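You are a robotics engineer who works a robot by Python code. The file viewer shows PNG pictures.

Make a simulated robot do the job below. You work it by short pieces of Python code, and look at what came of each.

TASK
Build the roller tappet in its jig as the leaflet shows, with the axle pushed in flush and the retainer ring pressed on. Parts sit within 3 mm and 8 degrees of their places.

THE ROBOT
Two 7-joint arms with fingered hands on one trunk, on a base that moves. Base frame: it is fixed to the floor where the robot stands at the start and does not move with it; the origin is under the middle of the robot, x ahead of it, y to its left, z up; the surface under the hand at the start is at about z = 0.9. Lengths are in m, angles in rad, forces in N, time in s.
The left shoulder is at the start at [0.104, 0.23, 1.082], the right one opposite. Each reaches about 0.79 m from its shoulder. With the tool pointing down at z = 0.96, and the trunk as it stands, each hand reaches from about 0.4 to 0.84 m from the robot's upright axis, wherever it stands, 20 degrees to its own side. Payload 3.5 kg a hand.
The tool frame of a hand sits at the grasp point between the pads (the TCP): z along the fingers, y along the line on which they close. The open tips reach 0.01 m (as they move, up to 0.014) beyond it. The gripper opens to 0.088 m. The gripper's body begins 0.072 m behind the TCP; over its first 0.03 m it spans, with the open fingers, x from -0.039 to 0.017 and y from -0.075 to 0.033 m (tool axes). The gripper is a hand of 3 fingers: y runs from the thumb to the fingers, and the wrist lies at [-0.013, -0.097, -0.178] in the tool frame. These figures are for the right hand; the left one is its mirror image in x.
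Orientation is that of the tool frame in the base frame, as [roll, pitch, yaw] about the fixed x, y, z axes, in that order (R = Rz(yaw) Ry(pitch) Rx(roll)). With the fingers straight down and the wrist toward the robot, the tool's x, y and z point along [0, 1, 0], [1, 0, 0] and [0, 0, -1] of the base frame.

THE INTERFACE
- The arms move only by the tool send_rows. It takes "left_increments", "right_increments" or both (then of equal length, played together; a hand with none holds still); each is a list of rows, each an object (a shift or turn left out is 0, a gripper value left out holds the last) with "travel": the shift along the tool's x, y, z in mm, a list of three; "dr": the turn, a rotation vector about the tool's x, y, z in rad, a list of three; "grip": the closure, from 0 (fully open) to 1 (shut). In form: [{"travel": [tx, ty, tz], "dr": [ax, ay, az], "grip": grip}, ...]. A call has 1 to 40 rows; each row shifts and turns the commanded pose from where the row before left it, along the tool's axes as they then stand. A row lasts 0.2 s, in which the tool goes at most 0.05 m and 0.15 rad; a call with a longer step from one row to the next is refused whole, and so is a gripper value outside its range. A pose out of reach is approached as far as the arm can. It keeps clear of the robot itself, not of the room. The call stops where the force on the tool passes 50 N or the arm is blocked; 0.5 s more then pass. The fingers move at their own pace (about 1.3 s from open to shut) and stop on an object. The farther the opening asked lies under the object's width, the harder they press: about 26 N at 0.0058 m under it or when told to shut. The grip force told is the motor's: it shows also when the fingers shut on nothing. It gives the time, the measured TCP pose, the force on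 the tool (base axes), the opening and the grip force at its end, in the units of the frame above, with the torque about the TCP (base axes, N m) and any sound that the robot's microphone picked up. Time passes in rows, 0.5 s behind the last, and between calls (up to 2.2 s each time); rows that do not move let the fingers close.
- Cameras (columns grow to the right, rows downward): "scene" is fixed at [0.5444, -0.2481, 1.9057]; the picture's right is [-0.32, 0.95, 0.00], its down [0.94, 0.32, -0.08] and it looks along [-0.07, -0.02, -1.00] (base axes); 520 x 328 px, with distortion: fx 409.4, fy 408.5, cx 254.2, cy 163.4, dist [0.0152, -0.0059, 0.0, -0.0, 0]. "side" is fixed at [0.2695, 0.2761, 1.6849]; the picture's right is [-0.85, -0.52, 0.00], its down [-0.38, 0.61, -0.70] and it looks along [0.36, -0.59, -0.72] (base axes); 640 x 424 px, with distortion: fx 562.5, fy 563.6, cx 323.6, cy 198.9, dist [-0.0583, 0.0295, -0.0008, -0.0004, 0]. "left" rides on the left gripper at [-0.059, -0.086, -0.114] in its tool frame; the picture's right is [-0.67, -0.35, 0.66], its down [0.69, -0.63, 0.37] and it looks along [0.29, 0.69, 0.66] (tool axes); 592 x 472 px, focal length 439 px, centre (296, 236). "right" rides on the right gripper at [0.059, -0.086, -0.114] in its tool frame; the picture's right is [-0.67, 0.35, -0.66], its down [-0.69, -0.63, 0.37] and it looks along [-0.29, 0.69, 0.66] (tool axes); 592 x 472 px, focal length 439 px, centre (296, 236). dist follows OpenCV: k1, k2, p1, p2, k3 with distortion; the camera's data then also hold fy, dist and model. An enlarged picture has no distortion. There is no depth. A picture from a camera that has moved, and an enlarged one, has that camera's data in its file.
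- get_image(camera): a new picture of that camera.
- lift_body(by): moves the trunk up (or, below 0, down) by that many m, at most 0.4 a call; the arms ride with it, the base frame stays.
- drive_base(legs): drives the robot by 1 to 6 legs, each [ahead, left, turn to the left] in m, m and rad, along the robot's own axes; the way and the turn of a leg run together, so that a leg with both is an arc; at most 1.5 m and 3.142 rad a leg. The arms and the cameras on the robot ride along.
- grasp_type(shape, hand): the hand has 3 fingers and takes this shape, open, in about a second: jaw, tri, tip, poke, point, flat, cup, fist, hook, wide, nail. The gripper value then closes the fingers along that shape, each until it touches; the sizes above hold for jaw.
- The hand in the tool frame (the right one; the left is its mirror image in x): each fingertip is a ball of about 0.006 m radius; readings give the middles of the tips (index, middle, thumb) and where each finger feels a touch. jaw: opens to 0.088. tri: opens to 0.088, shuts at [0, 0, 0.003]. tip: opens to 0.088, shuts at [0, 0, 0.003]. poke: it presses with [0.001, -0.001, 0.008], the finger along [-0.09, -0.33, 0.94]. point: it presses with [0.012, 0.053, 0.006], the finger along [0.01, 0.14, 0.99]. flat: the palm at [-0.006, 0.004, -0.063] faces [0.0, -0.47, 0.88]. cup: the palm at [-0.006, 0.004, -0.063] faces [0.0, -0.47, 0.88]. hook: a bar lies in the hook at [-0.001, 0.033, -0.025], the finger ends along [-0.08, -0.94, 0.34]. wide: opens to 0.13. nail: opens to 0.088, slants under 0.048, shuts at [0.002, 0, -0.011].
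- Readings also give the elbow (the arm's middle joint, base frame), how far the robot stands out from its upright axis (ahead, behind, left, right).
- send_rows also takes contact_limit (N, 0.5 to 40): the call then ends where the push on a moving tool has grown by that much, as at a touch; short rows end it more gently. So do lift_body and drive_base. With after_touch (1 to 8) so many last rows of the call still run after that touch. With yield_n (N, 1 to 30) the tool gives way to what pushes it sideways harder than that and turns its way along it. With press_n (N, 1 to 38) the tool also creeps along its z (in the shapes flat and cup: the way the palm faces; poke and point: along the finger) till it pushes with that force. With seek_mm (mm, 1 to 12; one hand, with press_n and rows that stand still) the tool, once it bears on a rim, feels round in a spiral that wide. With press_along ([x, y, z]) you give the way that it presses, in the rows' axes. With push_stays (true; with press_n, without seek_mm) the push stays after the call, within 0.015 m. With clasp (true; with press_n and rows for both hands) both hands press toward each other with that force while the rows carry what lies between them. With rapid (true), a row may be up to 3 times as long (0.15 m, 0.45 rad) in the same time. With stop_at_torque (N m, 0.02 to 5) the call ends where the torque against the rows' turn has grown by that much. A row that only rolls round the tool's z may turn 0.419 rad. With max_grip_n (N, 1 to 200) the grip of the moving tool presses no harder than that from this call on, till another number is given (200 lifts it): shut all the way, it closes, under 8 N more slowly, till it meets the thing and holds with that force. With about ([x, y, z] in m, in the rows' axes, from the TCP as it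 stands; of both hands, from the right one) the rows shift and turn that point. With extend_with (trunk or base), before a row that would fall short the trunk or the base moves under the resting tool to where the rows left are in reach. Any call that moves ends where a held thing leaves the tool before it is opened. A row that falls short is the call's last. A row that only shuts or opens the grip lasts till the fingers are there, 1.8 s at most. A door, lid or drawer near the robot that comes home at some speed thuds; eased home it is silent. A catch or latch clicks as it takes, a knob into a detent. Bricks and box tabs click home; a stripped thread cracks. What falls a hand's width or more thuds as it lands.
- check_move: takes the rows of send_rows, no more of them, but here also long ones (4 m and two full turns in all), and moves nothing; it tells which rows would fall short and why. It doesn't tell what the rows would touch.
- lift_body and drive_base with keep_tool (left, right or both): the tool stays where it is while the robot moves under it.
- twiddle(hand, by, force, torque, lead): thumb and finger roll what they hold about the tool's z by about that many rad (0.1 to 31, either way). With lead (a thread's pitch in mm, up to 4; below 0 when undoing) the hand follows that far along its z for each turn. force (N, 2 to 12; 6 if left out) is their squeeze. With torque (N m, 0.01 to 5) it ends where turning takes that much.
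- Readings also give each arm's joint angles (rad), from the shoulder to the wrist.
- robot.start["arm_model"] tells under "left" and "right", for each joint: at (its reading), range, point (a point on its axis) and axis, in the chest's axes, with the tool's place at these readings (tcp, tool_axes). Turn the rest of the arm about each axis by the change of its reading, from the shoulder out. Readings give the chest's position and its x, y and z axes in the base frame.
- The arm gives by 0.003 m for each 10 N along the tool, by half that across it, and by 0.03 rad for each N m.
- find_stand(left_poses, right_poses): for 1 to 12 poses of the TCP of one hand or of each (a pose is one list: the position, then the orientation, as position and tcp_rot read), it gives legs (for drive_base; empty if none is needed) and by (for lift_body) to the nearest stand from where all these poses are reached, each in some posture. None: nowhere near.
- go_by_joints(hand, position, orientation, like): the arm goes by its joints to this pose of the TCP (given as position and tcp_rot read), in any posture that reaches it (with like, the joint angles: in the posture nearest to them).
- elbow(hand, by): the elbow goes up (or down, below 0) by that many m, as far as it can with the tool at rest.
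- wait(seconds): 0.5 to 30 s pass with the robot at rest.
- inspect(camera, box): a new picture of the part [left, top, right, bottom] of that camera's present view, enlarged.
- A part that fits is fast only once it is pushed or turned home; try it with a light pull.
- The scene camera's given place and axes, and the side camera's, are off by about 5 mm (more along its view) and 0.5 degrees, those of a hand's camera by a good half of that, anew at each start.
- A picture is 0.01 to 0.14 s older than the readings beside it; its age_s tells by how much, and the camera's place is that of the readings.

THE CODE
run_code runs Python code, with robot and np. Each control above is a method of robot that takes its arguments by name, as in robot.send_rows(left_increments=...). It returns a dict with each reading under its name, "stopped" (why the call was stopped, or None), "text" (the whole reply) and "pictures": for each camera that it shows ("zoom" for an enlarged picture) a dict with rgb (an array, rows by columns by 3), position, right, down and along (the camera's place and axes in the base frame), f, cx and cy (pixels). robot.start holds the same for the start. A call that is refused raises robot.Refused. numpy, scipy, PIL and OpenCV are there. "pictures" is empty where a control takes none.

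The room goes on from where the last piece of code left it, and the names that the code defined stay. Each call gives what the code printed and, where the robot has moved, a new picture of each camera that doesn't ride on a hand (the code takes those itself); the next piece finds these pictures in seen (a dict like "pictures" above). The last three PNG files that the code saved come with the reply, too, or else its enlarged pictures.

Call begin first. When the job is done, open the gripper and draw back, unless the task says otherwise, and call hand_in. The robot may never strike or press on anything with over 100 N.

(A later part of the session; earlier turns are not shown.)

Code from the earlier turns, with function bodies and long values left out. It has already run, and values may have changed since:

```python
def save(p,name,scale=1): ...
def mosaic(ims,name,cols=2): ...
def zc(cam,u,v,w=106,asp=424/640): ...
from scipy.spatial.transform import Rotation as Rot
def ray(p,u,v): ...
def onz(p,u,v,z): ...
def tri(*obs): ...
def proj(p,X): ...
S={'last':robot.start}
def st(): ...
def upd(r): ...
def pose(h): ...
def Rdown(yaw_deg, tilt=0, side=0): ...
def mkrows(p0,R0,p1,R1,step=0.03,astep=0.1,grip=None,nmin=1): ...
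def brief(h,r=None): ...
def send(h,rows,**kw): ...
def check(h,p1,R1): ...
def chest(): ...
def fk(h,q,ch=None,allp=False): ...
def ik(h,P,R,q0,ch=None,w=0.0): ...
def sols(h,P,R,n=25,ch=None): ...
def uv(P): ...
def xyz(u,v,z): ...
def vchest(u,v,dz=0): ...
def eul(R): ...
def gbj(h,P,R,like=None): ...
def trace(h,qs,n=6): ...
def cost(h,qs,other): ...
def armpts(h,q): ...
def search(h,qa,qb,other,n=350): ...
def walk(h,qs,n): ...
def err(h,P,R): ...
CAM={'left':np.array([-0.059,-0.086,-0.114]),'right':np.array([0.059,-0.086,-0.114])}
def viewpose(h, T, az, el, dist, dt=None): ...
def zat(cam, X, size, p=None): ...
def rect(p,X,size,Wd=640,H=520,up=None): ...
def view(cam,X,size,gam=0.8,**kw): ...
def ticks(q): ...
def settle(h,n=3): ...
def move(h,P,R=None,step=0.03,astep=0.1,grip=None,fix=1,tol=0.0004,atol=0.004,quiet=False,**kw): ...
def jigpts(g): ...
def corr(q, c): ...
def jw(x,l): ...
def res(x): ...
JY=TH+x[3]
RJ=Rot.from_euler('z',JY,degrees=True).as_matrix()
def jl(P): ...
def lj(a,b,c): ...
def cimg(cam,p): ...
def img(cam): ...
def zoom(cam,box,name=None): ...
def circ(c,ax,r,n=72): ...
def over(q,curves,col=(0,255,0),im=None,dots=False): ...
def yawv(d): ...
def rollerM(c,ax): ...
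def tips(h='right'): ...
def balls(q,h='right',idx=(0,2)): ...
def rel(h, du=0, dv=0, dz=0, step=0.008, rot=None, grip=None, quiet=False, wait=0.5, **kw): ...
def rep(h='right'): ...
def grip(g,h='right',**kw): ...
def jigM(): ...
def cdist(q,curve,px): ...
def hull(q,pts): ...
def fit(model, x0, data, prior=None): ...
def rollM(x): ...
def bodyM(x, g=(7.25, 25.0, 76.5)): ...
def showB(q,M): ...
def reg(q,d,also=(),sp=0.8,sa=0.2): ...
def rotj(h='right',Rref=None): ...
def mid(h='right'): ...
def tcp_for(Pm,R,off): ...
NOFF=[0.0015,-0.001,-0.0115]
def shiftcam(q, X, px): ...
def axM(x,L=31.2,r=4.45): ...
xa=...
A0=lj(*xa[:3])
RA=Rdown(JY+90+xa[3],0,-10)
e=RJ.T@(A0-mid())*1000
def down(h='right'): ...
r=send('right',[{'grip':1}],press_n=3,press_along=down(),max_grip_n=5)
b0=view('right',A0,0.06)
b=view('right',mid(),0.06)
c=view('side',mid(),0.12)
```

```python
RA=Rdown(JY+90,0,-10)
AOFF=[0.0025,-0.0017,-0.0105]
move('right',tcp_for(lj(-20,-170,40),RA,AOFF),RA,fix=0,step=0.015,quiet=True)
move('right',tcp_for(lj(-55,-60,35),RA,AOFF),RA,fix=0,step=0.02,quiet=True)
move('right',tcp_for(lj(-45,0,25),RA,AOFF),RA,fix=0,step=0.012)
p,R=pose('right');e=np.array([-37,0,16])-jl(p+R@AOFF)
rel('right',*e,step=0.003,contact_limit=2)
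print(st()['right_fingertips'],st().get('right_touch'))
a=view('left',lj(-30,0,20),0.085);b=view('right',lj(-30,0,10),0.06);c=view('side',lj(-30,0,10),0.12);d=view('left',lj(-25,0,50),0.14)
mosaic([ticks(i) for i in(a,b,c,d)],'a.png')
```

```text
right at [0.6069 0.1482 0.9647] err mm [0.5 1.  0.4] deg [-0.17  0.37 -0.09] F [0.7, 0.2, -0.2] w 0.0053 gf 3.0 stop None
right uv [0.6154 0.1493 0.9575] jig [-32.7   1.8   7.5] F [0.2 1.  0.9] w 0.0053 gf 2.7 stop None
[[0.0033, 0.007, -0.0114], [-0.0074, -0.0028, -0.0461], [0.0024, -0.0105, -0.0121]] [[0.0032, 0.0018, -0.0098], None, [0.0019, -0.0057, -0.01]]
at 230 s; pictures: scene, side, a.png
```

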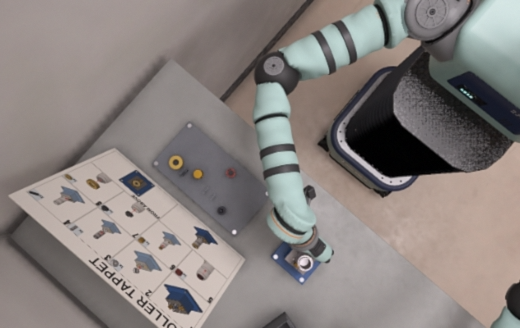

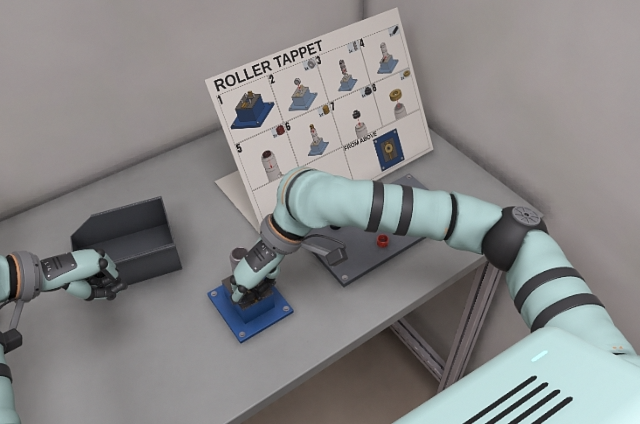

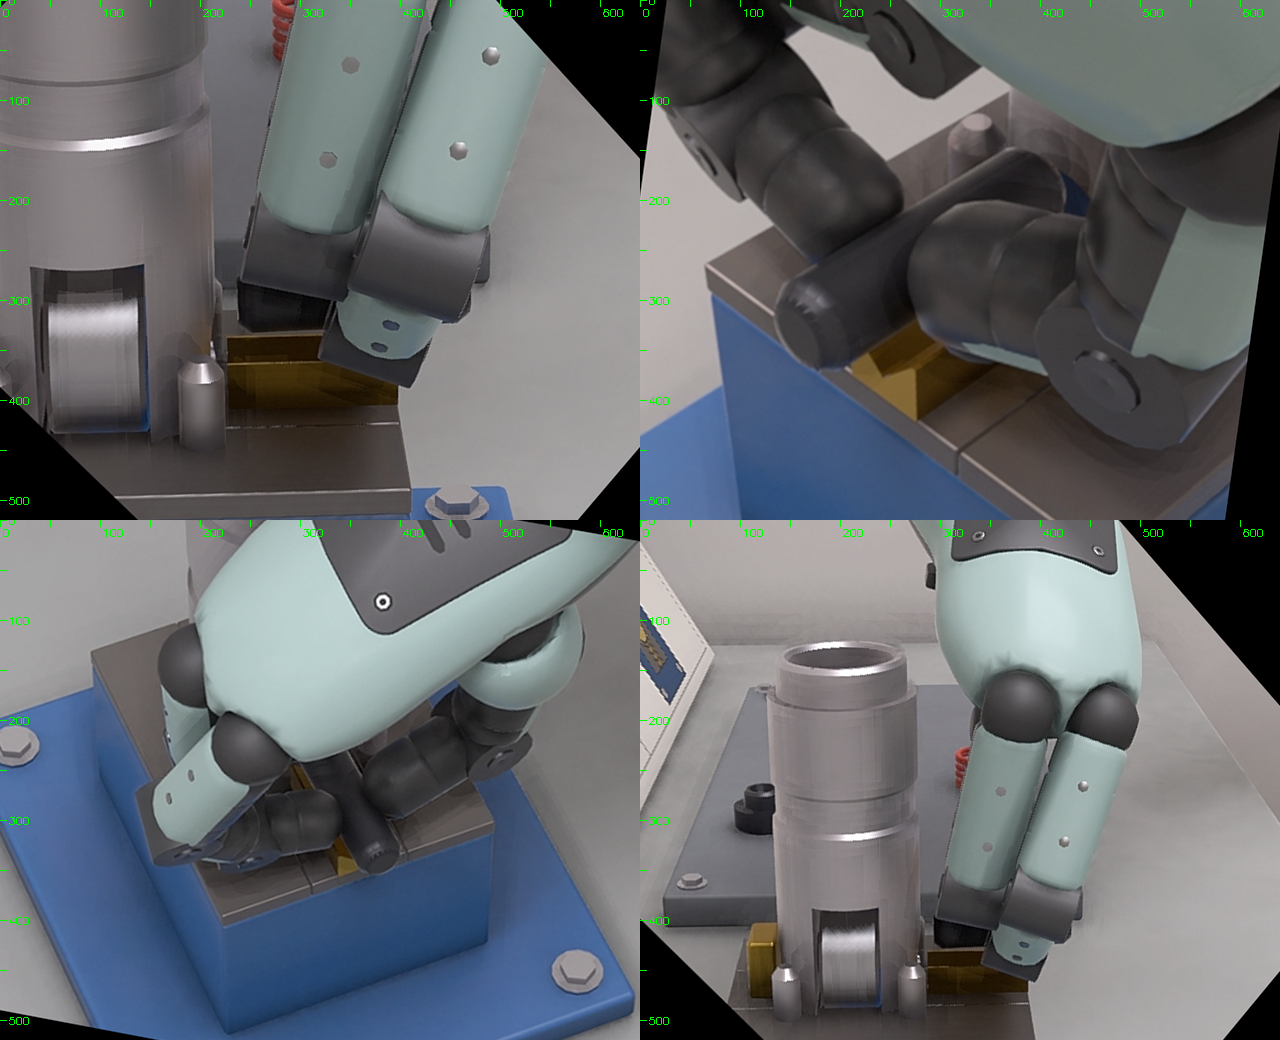

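```python
_jp=jigpts
def jigpts(g):
    d=_jp(g);d.update({'Tnl':(-39.8,27.6,0),'Tnr':(-39.8,-27.6,0),'Snl':(-39.8,9.5,0),'Snr':(-39.8,-9.5,0)});return d
b2=reg(b,{'Tnl':(67,266),'Snr':(319,452),'nl':(336,121)})
c2=reg(c,{'Tnl':(220,396),'Tnr':(493,303),'Tfl':(92,132),'Snl':(309,366),'Snr':(403,334)},sp=6,sa=.5)
a2=reg(a,{'nl':(200,360),'Tnl':(411,490),'Vfl':(227,364)})
xa=fit(axM,[-34,0,16,0,0],[(b2,'near',[(160,332)]),(b2,'sil*',[(165,272),(350,155),(225,355),(420,185),(395,152),(137,310),(180,369)]),(c2,'near',[(379,340)]),(c2,'sil*',[(352,330),(390,312),(307,250)]),(a2,'sil*',[(238,305),(280,331),(310,331)])],prior=[5,5,5,5,3])
M=axM(xa)
mosaic([over(i,[hull(i,M['sil*'])]+jigM()) for i in (a2,b2,c2)],'a.png')
```

```text
fit [-34.29  -0.2   14.97   2.25   1.95] res [ 0.1  2.5  1.8 -1.2 -1.   2.4 -0.1  0.3 -1.3  4.   2.   3.4  2.7  5.1  0.8  0.4 -1.8 -0.1 -0.  -0.2  0.5  0.7]
at 230 s; pictures: a.png
```

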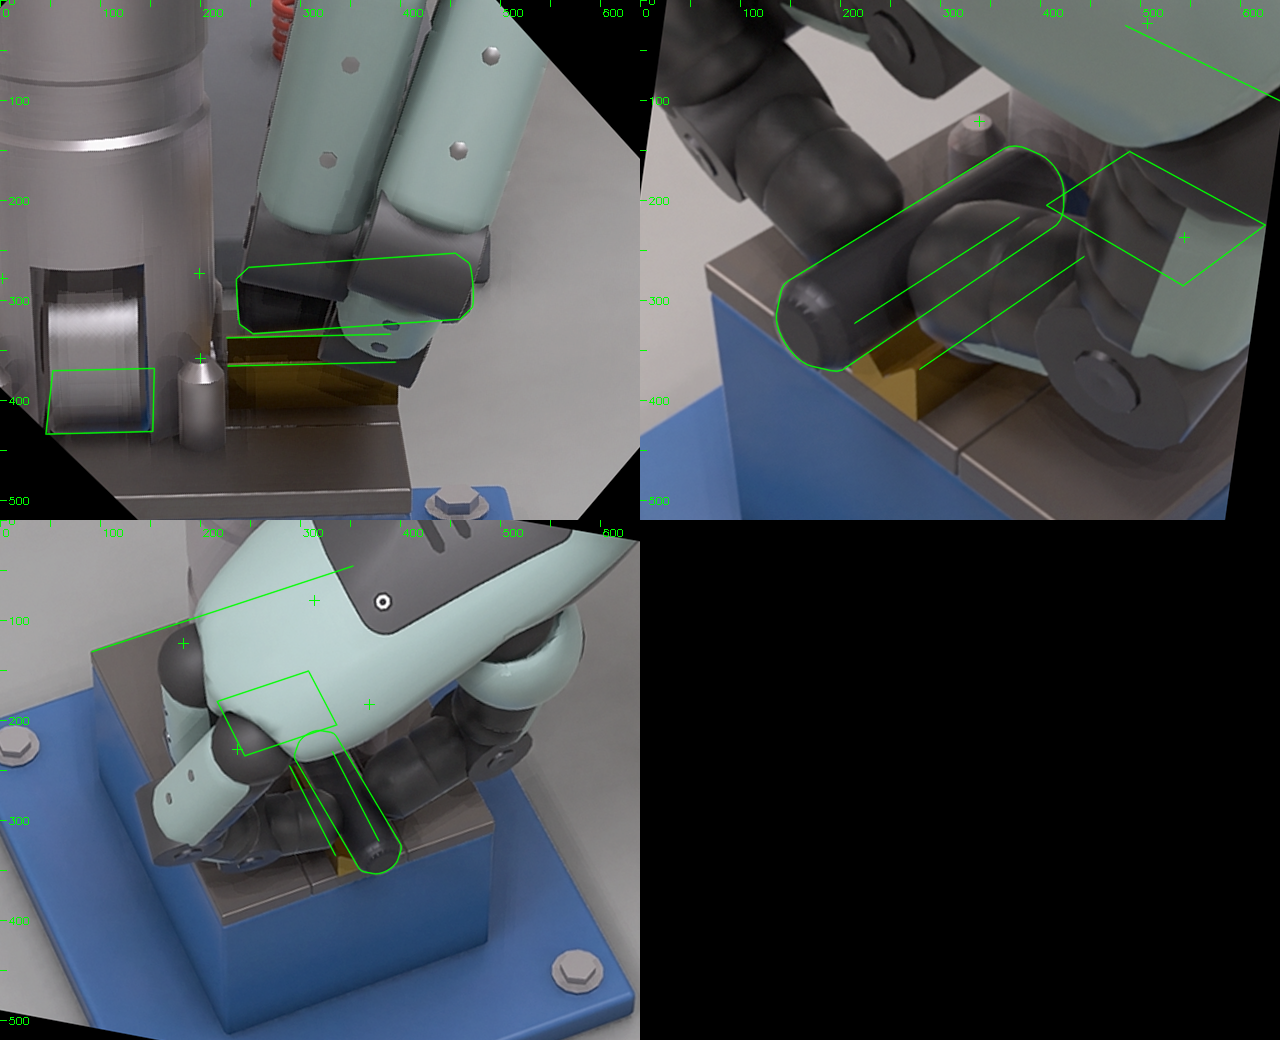

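```python
rel('right',0.3,0.1,-2,rot=[0,-1,-1.8],step=0.002,contact_limit=2)
rel('right',0,0,-5.5,step=0.0007,contact_limit=1.5)
print(st()['right_fingertips'],st().get('right_touch'))
a=view('left',lj(-30,0,20),0.085);b=view('right',lj(-30,0,10),0.06)
mosaic([ticks(i) for i in(a,b)],'a.png')
```

```text
right uv [0.6166 0.1494 0.9555] jig [-31.4   1.9   5.5] F [-0.  -0.2  0.2] w 0.0053 gf 2.9 stop None
right uv [0.6165 0.149  0.9506] jig [-31.6   1.5   0.6] F [0.5 0.3 0.6] w 0.0057 gf 3.3 stop stopped in row 8 (right hand): the force on the tool changed by as much as was asked; the commanded pose now lies on the row's line, as far along as the tool got
[[0.0033, 0.007, -0.0114], [-0.0074, -0.0028, -0.0461], [0.0024, -0.0105, -0.0121]] [[0.0022, 0.001, -0.0093], None, [0.0017, -0.0063, -0.0103]]
at 234 s; pictures: scene, side, a.png
```

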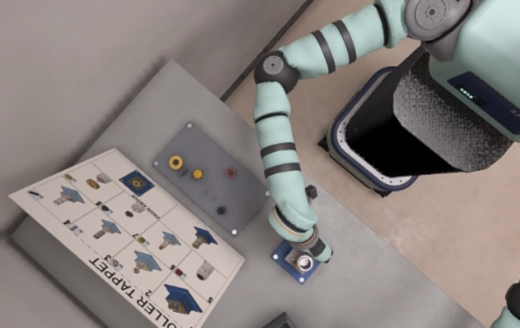

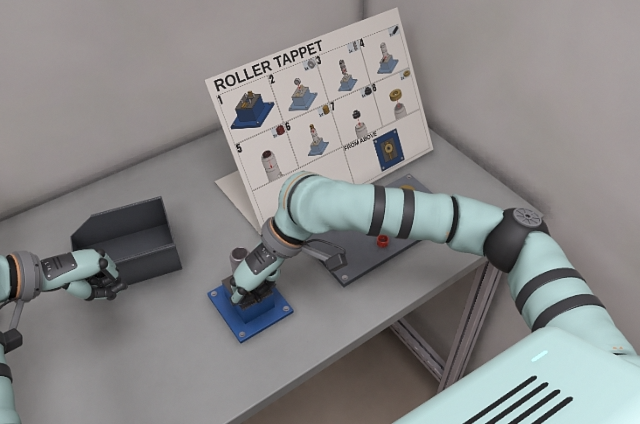

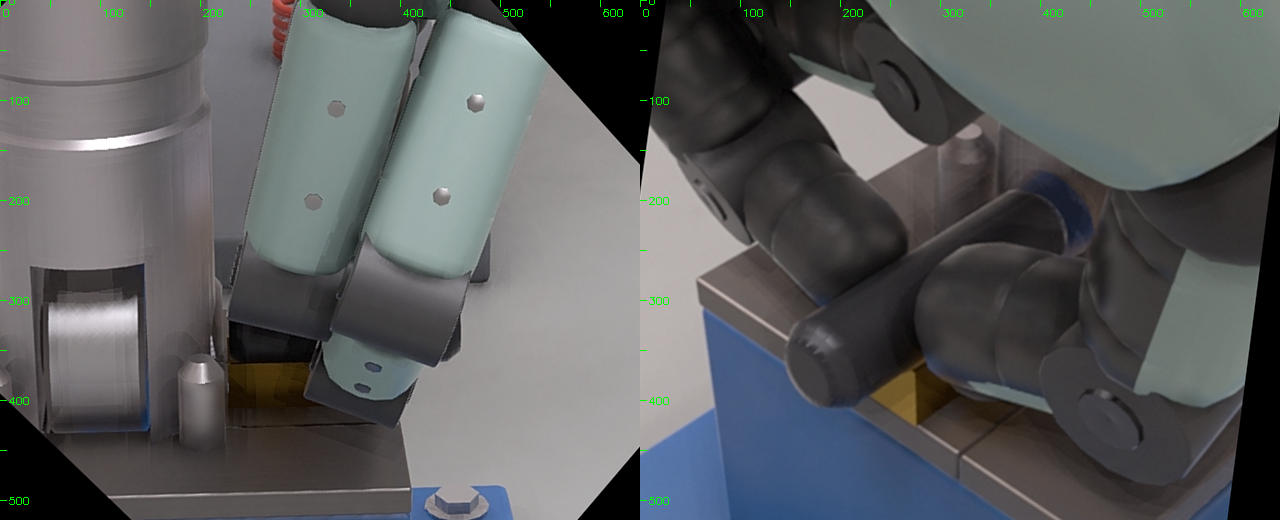

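```python
grip(0.76)
b0=view('right',lj(-30,0,10),0.06)
rel('right',-6,0,18,step=0.004,contact_limit=2.5)
rel('right',-25,0,20,step=0.01)
a=view('left',lj(-20,0,15),0.085);b=view('right',lj(-25,0,10),0.06)
mosaic([ticks(i) for i in(b0,b,a)],'a.png')
```

```text
right uv [0.6164 0.1491 0.9507] jig [-31.6   1.6   0.7] F [-0.3 -0.   0. ] w 0.0212 gf 0.0 stop None
right uv [0.612  0.149  0.9686] jig [-36.    1.5  18.6] F [-0.   0.3 -0.2] w 0.0217 gf 0.0 stop None
right uv [0.5864 0.1499 0.9893] jig [-61.6   2.2  39.3] F [-0.9  0.5 -0.2] w 0.0217 gf 0.1 stop None
at 239 s; pictures: scene, side, a.png
```

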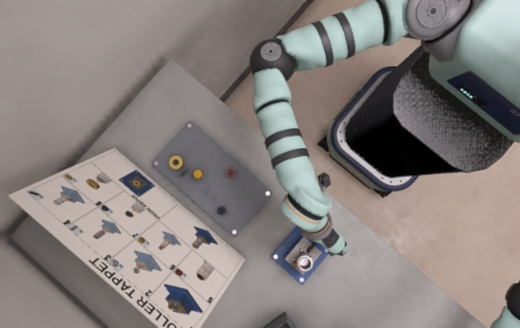

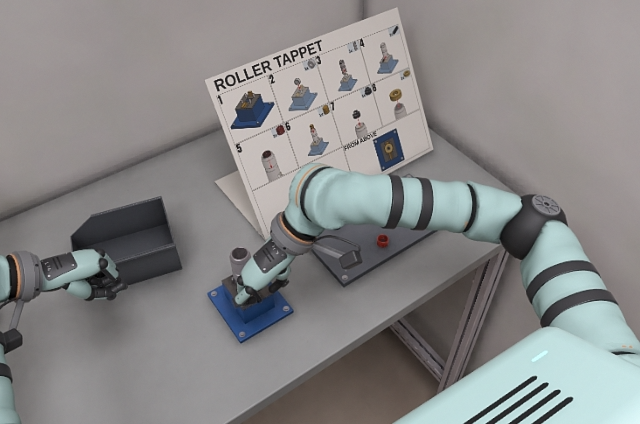

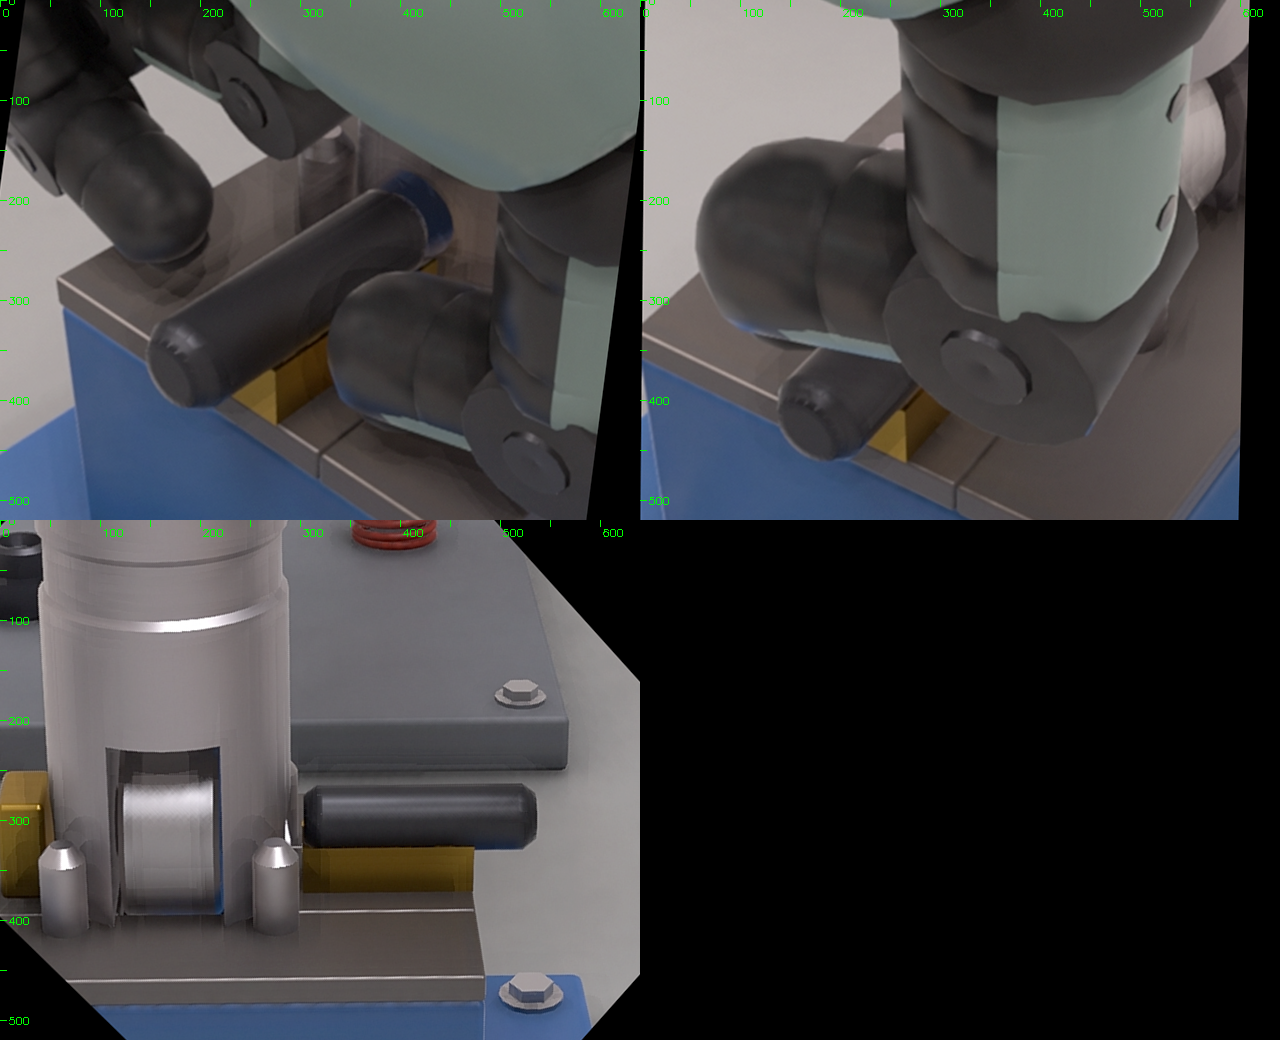

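```python
rel('right',-30,-10,30,step=0.015)
r=upd(robot.grasp_type(shape='poke',hand='right'));print(r['right_fingertips'],r['right_grip_width'])
def Rpoke(th,roll=0,az=0):
    at=np.array([-0.09,-0.33,0.94]);at/=np.linalg.norm(at);bt=np.array([0,1.,0]);bt-=at*(bt@at);bt/=np.linalg.norm(bt)
    aw=RJ@np.array([np.cos(np.radians(th)),0,-np.sin(np.radians(th))]);bw=Rot.from_rotvec(aw*np.radians(roll)).apply(RJ[:,1])
    return Rot.from_euler('z',az,degrees=True).as_matrix()@np.stack([aw,bw,np.cross(aw,bw)],1)@np.stack([at,bt,np.cross(at,bt)],1).T
POFF=np.array(r['right_fingertips'][0])
q0=np.array(st()['right_joint angles'])
for th in (22,30):
    RP=Rpoke(th)
    for uu in (-70,-22):
        P=tcp_for(lj(uu,0,12),RP,POFF);q,e=ik('right',P,RP,q0,w=0.01)
        print(th,uu,q,round(e,4),'elb',uv(fk('right',q,None,True)[3]),'cam',uv(P+RP@CAM['right']),'wrist',uv(P+RP@[-0.013,-0.097,-0.178]))
        print(check('right',P,RP).split('\n')[0])
```

```text
right uv [0.5559 0.1405 1.0192] jig [-92.1  -7.5  69.2] F [ 0.6 -0.2  0.4] w 0.0217 gf 0.0 stop None
[[0.0003, 0.0036, 0.0038], [-0.0074, -0.0014, -0.037], [0.0097, 0.001, -0.0318]] 0.0
22 -70 [ 0.811   1.0108 -0.6663  2.052   1.3915 -0.5346 -1.0988] 0.0003 elb [ 0.2888 -0.2311  1.0002] cam [0.4792 0.0235 0.9506] wrist [ 0.4618 -0.0055  1.0414]
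every row is in reach
22 -22 [ 0.8676  0.9027 -0.6278  1.8479  1.607  -0.6114 -1.3313] 0.0003 elb [ 0.3101 -0.2058  0.9894] cam [0.5272 0.0231 0.9506] wrist [ 0.5098 -0.0059  1.0414]
every row is in reach
30 -70 [ 0.8542  1.0025 -0.6501  2.0166  1.5414 -0.6547 -1.0317] 0.0003 elb [ 0.2979 -0.227   1.0062] cam [0.4786 0.0235 0.9643] wrist [ 0.4739 -0.0056  1.0567]
every row is in reach
30 -22 [ 0.9158  0.898  -0.6228  1.8077  1.7038 -0.7313 -1.2179] 0.0003 elb [ 0.3198 -0.2016  0.9978] cam [0.5266 0.0231 0.9643] wrist [ 0.5219 -0.006   1.0567]
every row is in reach
at 242 s; pictures: scene, side
```

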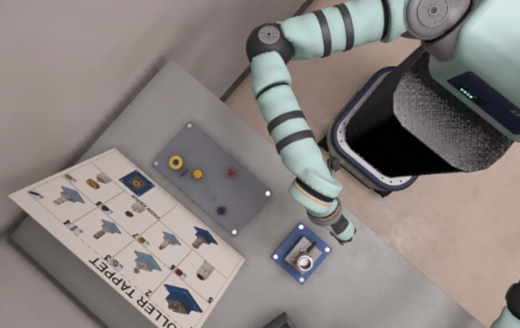

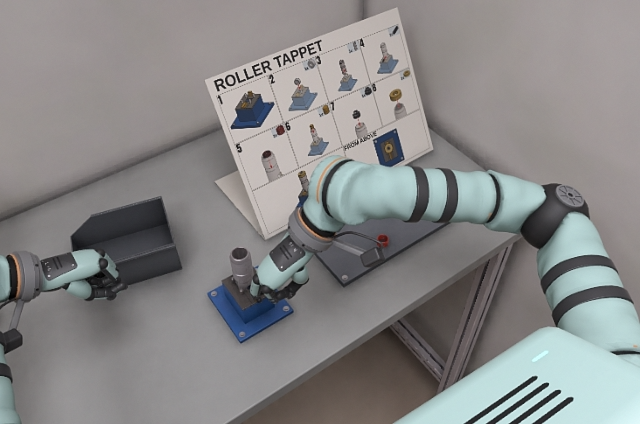

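```python
RP=Rpoke(27)
move('right',tcp_for(lj(-80,0,50),RP,POFF),RP,fix=0,step=0.015,astep=0.07)
move('right',tcp_for(lj(-62,0,12.5),RP,POFF),RP,fix=0,step=0.008,contact_limit=4)
print(st()['right_fingertips'],jl(tips()[0]),st()['right_joint angles'])
a=view('left',lj(-40,0,15),0.085);b=view('right',lj(-45,0,10),0.07);c=view('side',lj(-45,0,10),0.12);d=view('scene',lj(-45,0,10),0.14)
mosaic([ticks(i) for i in(a,b,c,d)],'a.png')
```

```text
right at [0.566  0.141  1.0008] err mm [0.2 2.3 0.8] deg [-0.38  0.03 -0.04] F [-0.6, 0.1, 0.3] w 0.0 gf 0.0 stop None
right at [0.5848 0.1445 0.966 ] err mm [-0.5 -1.4 -1.9] deg [0.61 0.05 0.31] F [0.1, -0.8, 0.6] w 0.0 gf 0.1 stop None
[[0.0025, 0.0003, 0.0023], [-0.0076, -0.0032, -0.0393], [0.0057, -0.0027, -0.0336]] [-62.8623  -2.2931  12.7855] [0.876, 1.009, -0.682, 2.007, 1.522, -0.593, -1.089]
at 248 s; pictures: scene, side, a.png
```

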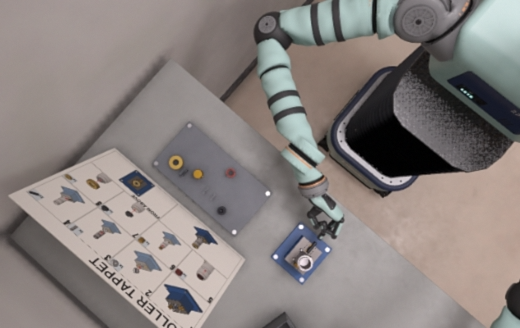

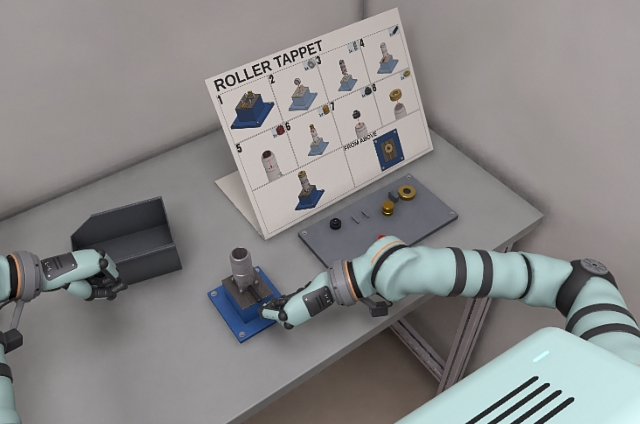

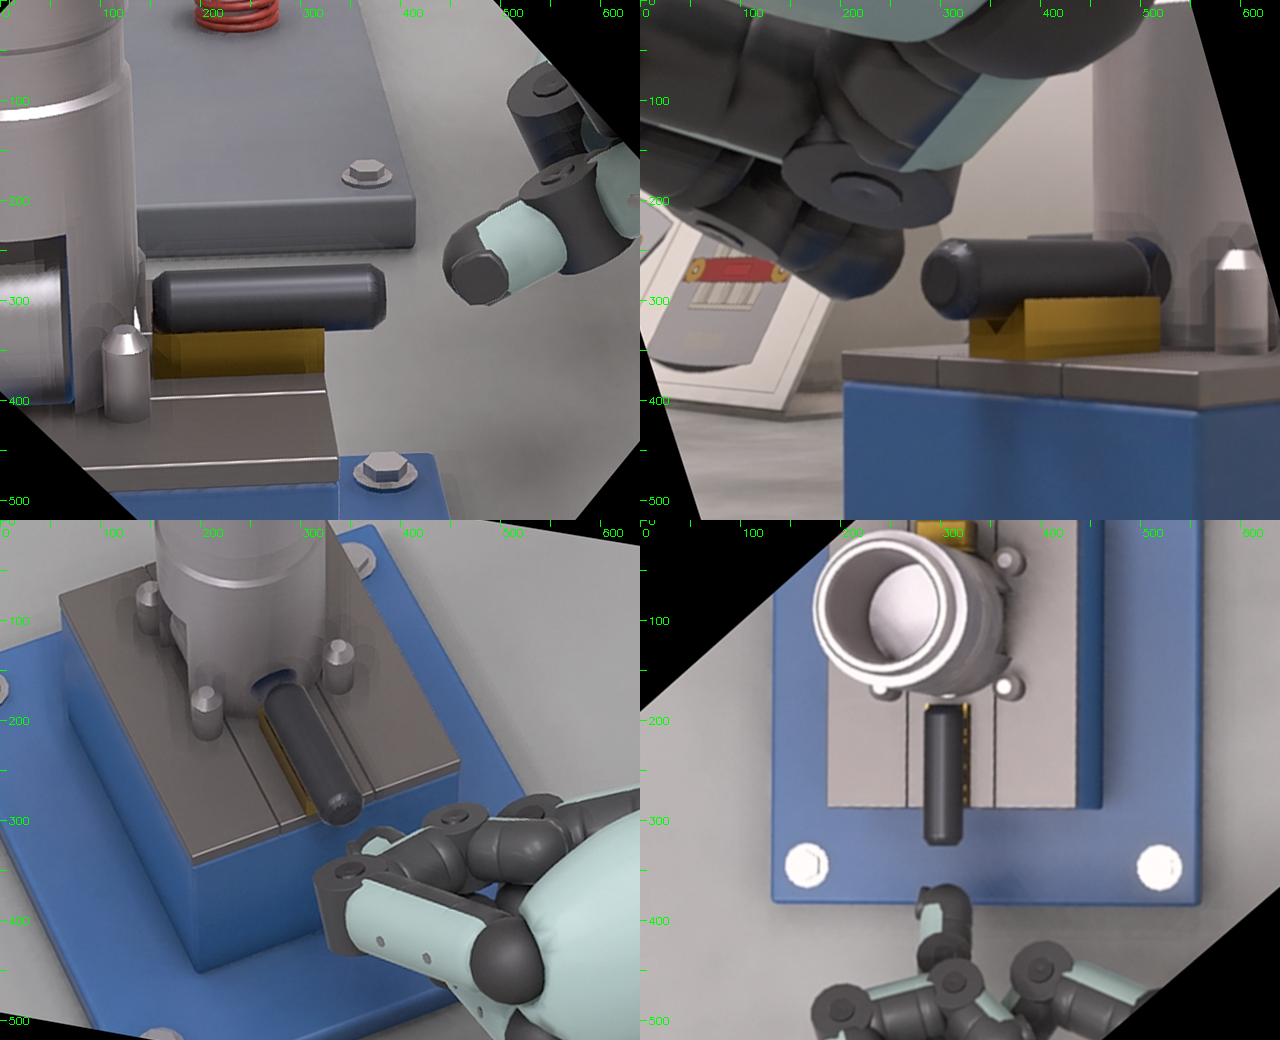

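```python
rel('right',5,1.3,-0.7,step=0.002,contact_limit=3)
rel('right',14,0,0,step=0.0015,contact_limit=4)
print(st()['right_fingertips'][0],st().get('right_touch'),jl(tips()[0]))
def look4():
    a=view('left',lj(-20,0,15),0.085);b=view('right',lj(-25,0,10),0.06);c=view('side',lj(-25,0,10),0.12);d=view('scene',lj(-25,0,10),0.14)
    mosaic([ticks(i) for i in(a,b,c,d)],'a.png');return a,b,c,d
a,b,c,d=look4()
```

```text
right uv [0.5891 0.1468 0.9642] jig [-58.9  -0.9  14.2] F [ 0.   0.4 -0.4] w 0.0 gf 0.0 stop None
right uv [0.6037 0.1483 0.964 ] jig [-44.3   0.7  14. ] F [-0.2 -0.3  0.3] w 0.0 gf 0.0 stop None
[0.0025, 0.0003, 0.0023] [[0.0022, 0.001, -0.0093], None, [0.0017, -0.0063, -0.0103]] [-43.9281   1.638   10.7855]
at 253 s; pictures: scene, side, a.png
```

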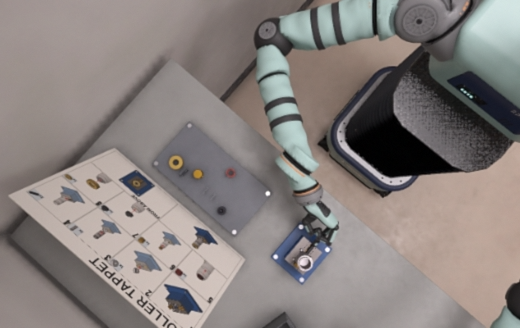

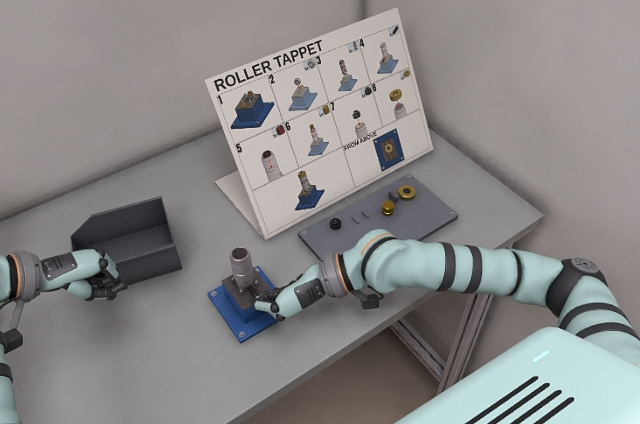

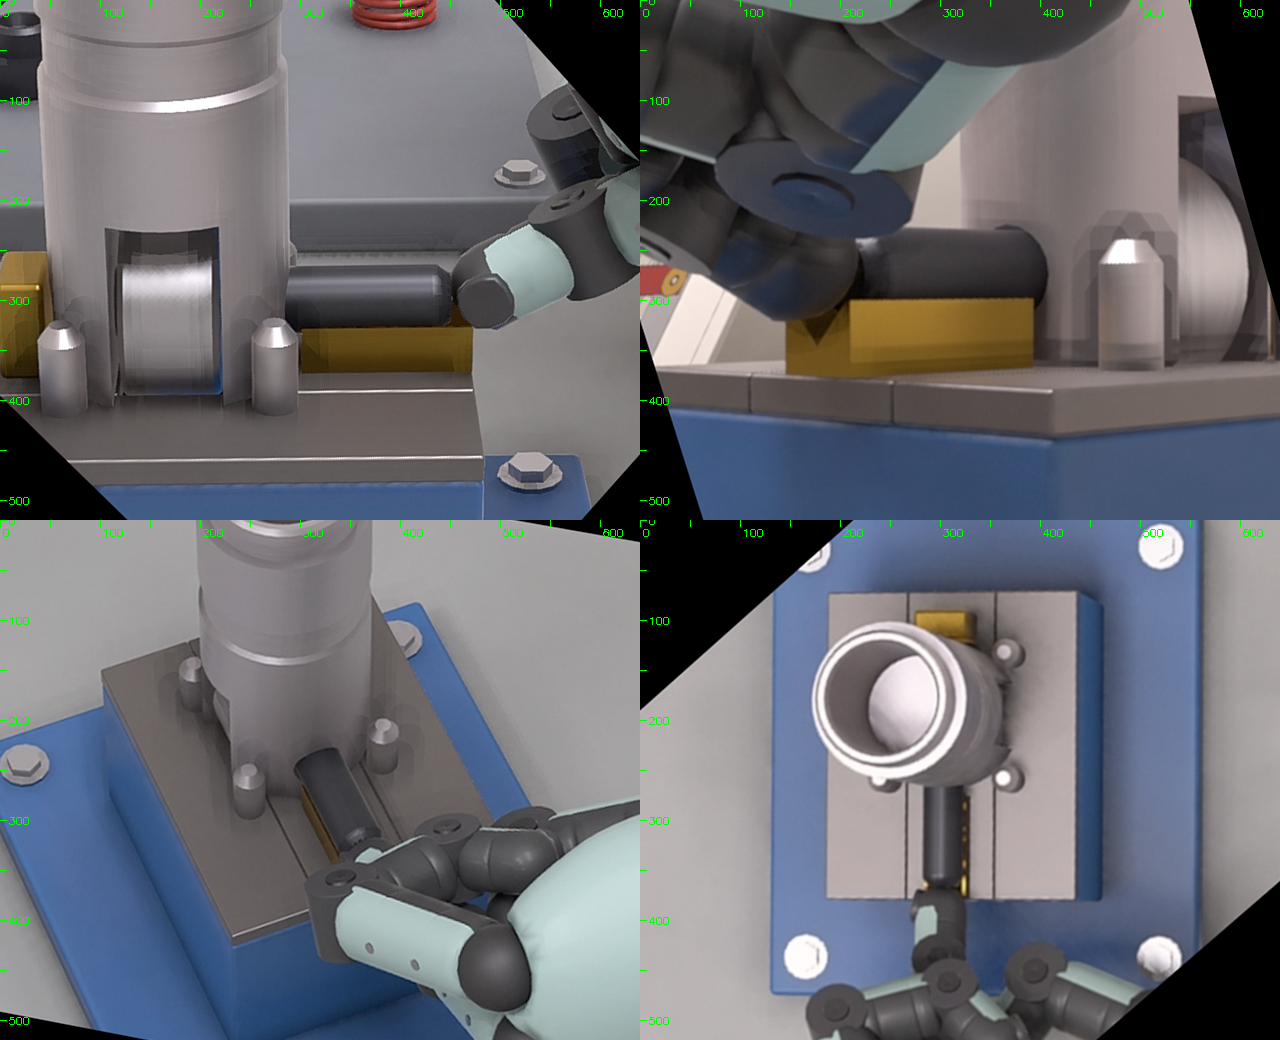

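```python
def upd(r):
    if 'right_position' in r or 'left_position' in r:
        d={k:v for k,v in S['last'].items() if 'touch' not in k and 'sound' not in k}; d.update(r); S['last']=d
        for ln in r['text'].split('\n'):
            if any(w in ln.lower() for w in('sound','click','thud','heard','crack')): print('>>',ln)
    return r
rel('right',2,0,0.6,step=0.001,contact_limit=4)
rel('right',13,0,0,step=0.001,contact_limit=4)
print(st()['right_fingertips'][0],st().get('right_touch'),jl(tips()[0]))
a,b,c,d=look4()
```

```text
right uv [0.6059 0.1464 0.9628] jig [-42.2  -1.1  12.8] F [ 0.4  0.5 -0.1] w 0.0 gf 0.0 stop None
right uv [0.6187 0.1476 0.964 ] jig [-29.3   0.2  14. ] F [-0.5  0.3  0. ] w 0.0 gf 0.0 stop None
[0.0025, 0.0003, 0.0023] None [-28.8986   1.1417  10.7855]
at 258 s; pictures: scene, side, a.png
```

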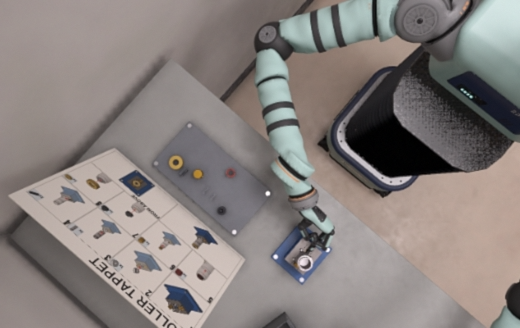

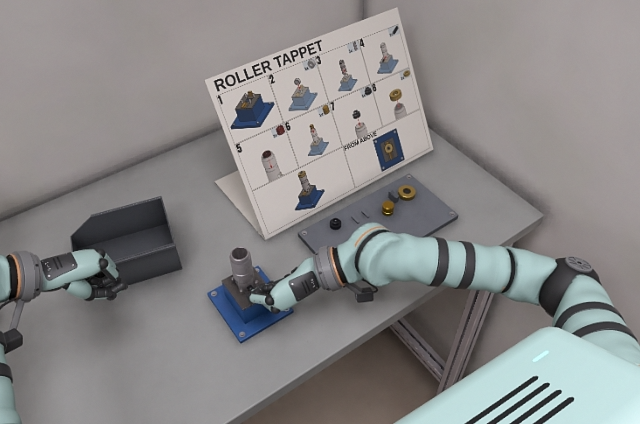

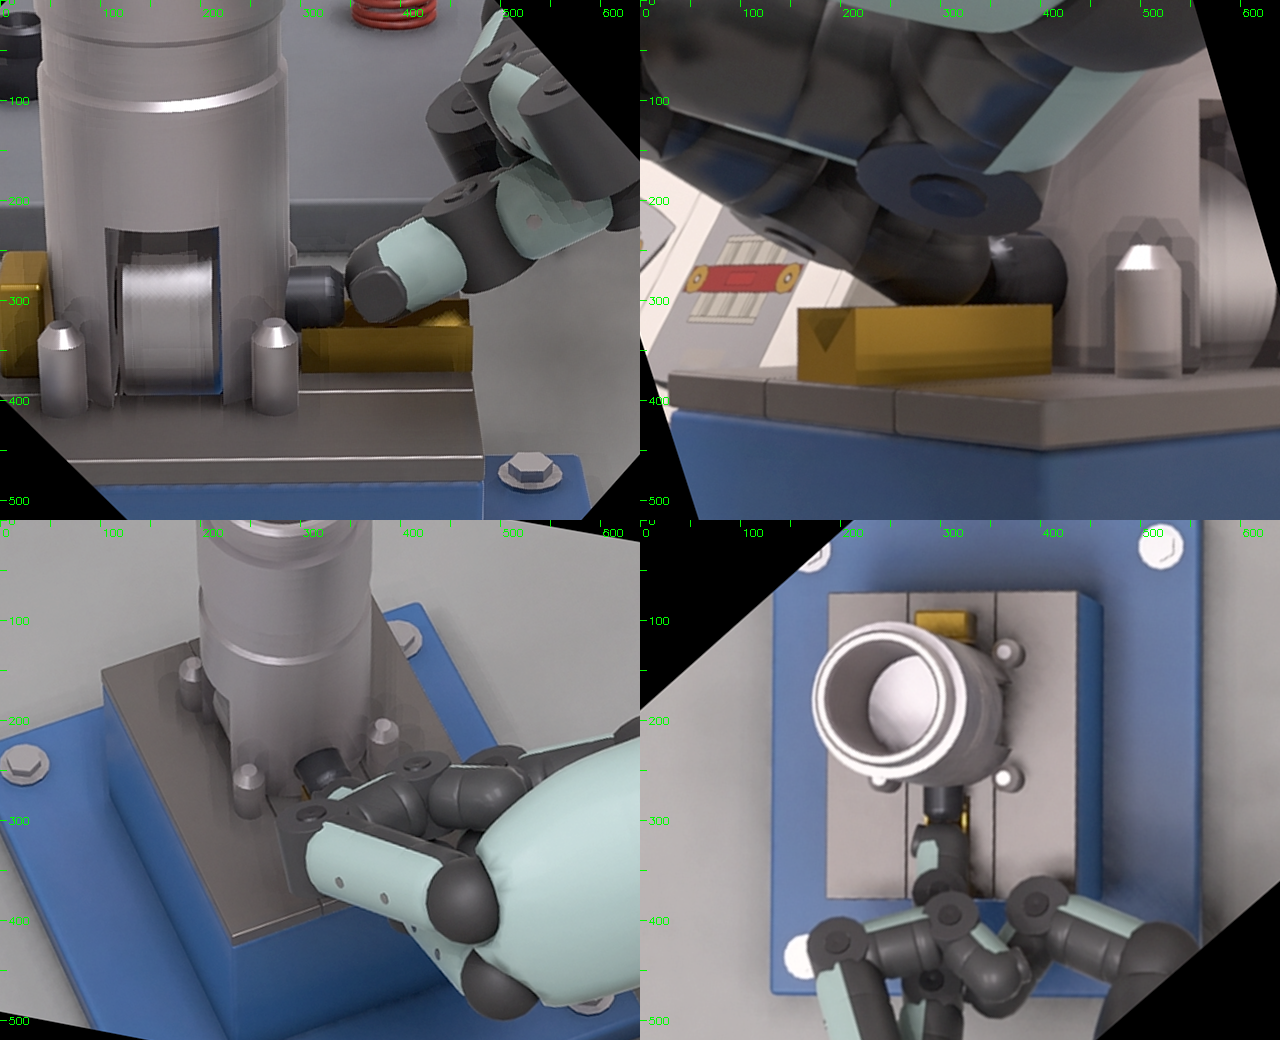

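```python
rel('right',1,0,-0.4,step=0.001,contact_limit=4)
rel('right',10,0,0,step=0.0007,contact_limit=8)
print(st()['right_fingertips'][0],st().get('right_touch'),jl(tips()[0]))
a,b,c,d=look4()
```

```text
right uv [0.6204 0.1459 0.9632] jig [-27.6  -1.5  13.2] F [-0.6 -0.   1. ] w 0.0 gf 0.0 stop None
right uv [0.6281 0.1447 0.9639] jig [-19.9  -2.7  13.9] F [-2.   0.3 -0.8] w 0.0 gf 0.0 stop None
[0.0021, 0.0, 0.0033] [[-0.0022, 0.0004, 0.0051], None, None] [-18.4177  -1.6159  10.4669]
at 263 s; pictures: scene, side, a.png
```

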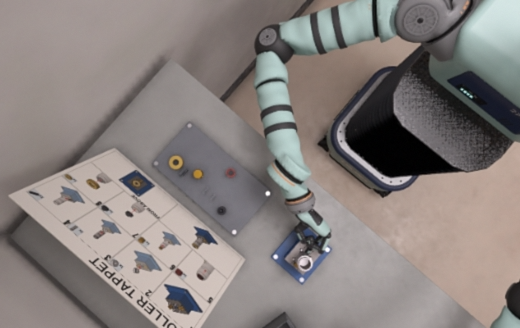

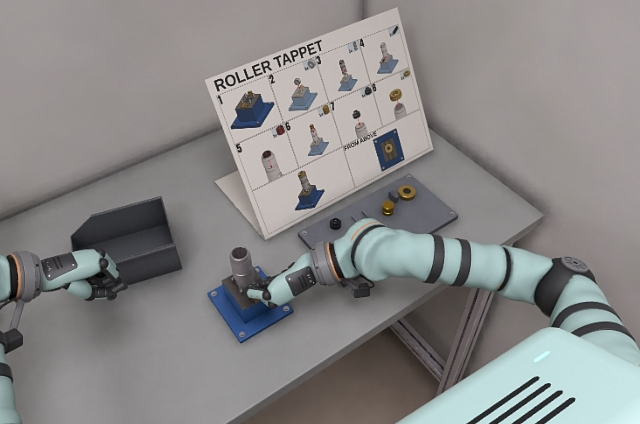

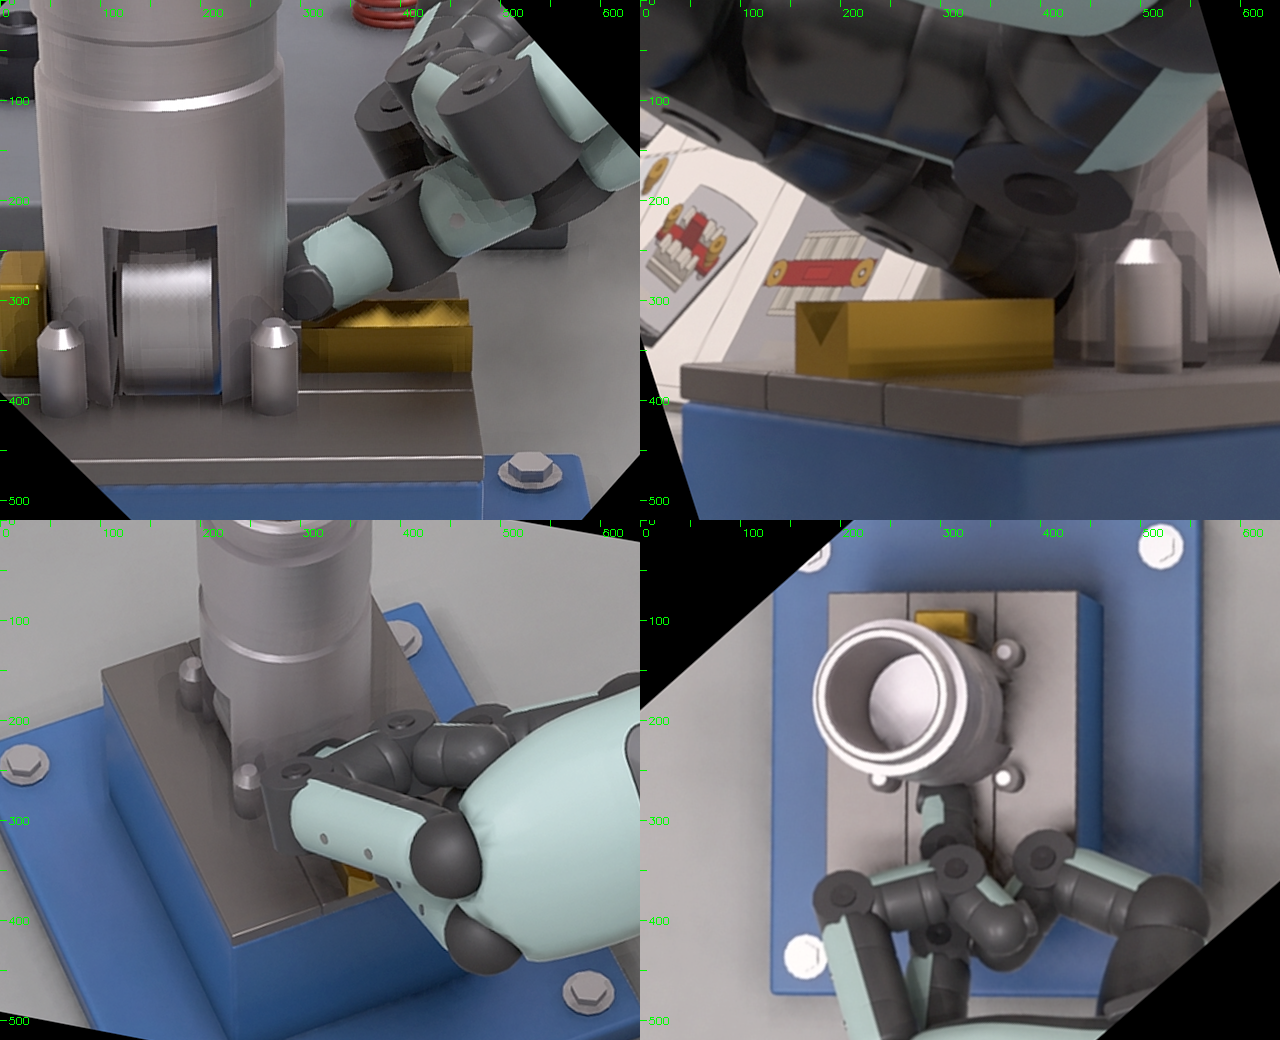

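```python
rel('right',-22,0,1,step=0.004)
a=view('left',lj(0,0,10),0.055);b=view('right',lj(-16,0,9),0.035);c=view('side',lj(-16,0,9),0.08);d=view('scene',lj(-5,0,10),0.1)
mosaic([ticks(i) for i in(a,b,c,d)],'a.png')
```

```text
right uv [0.6077 0.1435 0.9657] jig [-40.3  -4.1  15.7] F [-0.   0.1  0.3] w 0.0 gf 0.0 stop None
at 265 s; pictures: scene, side, a.png
```

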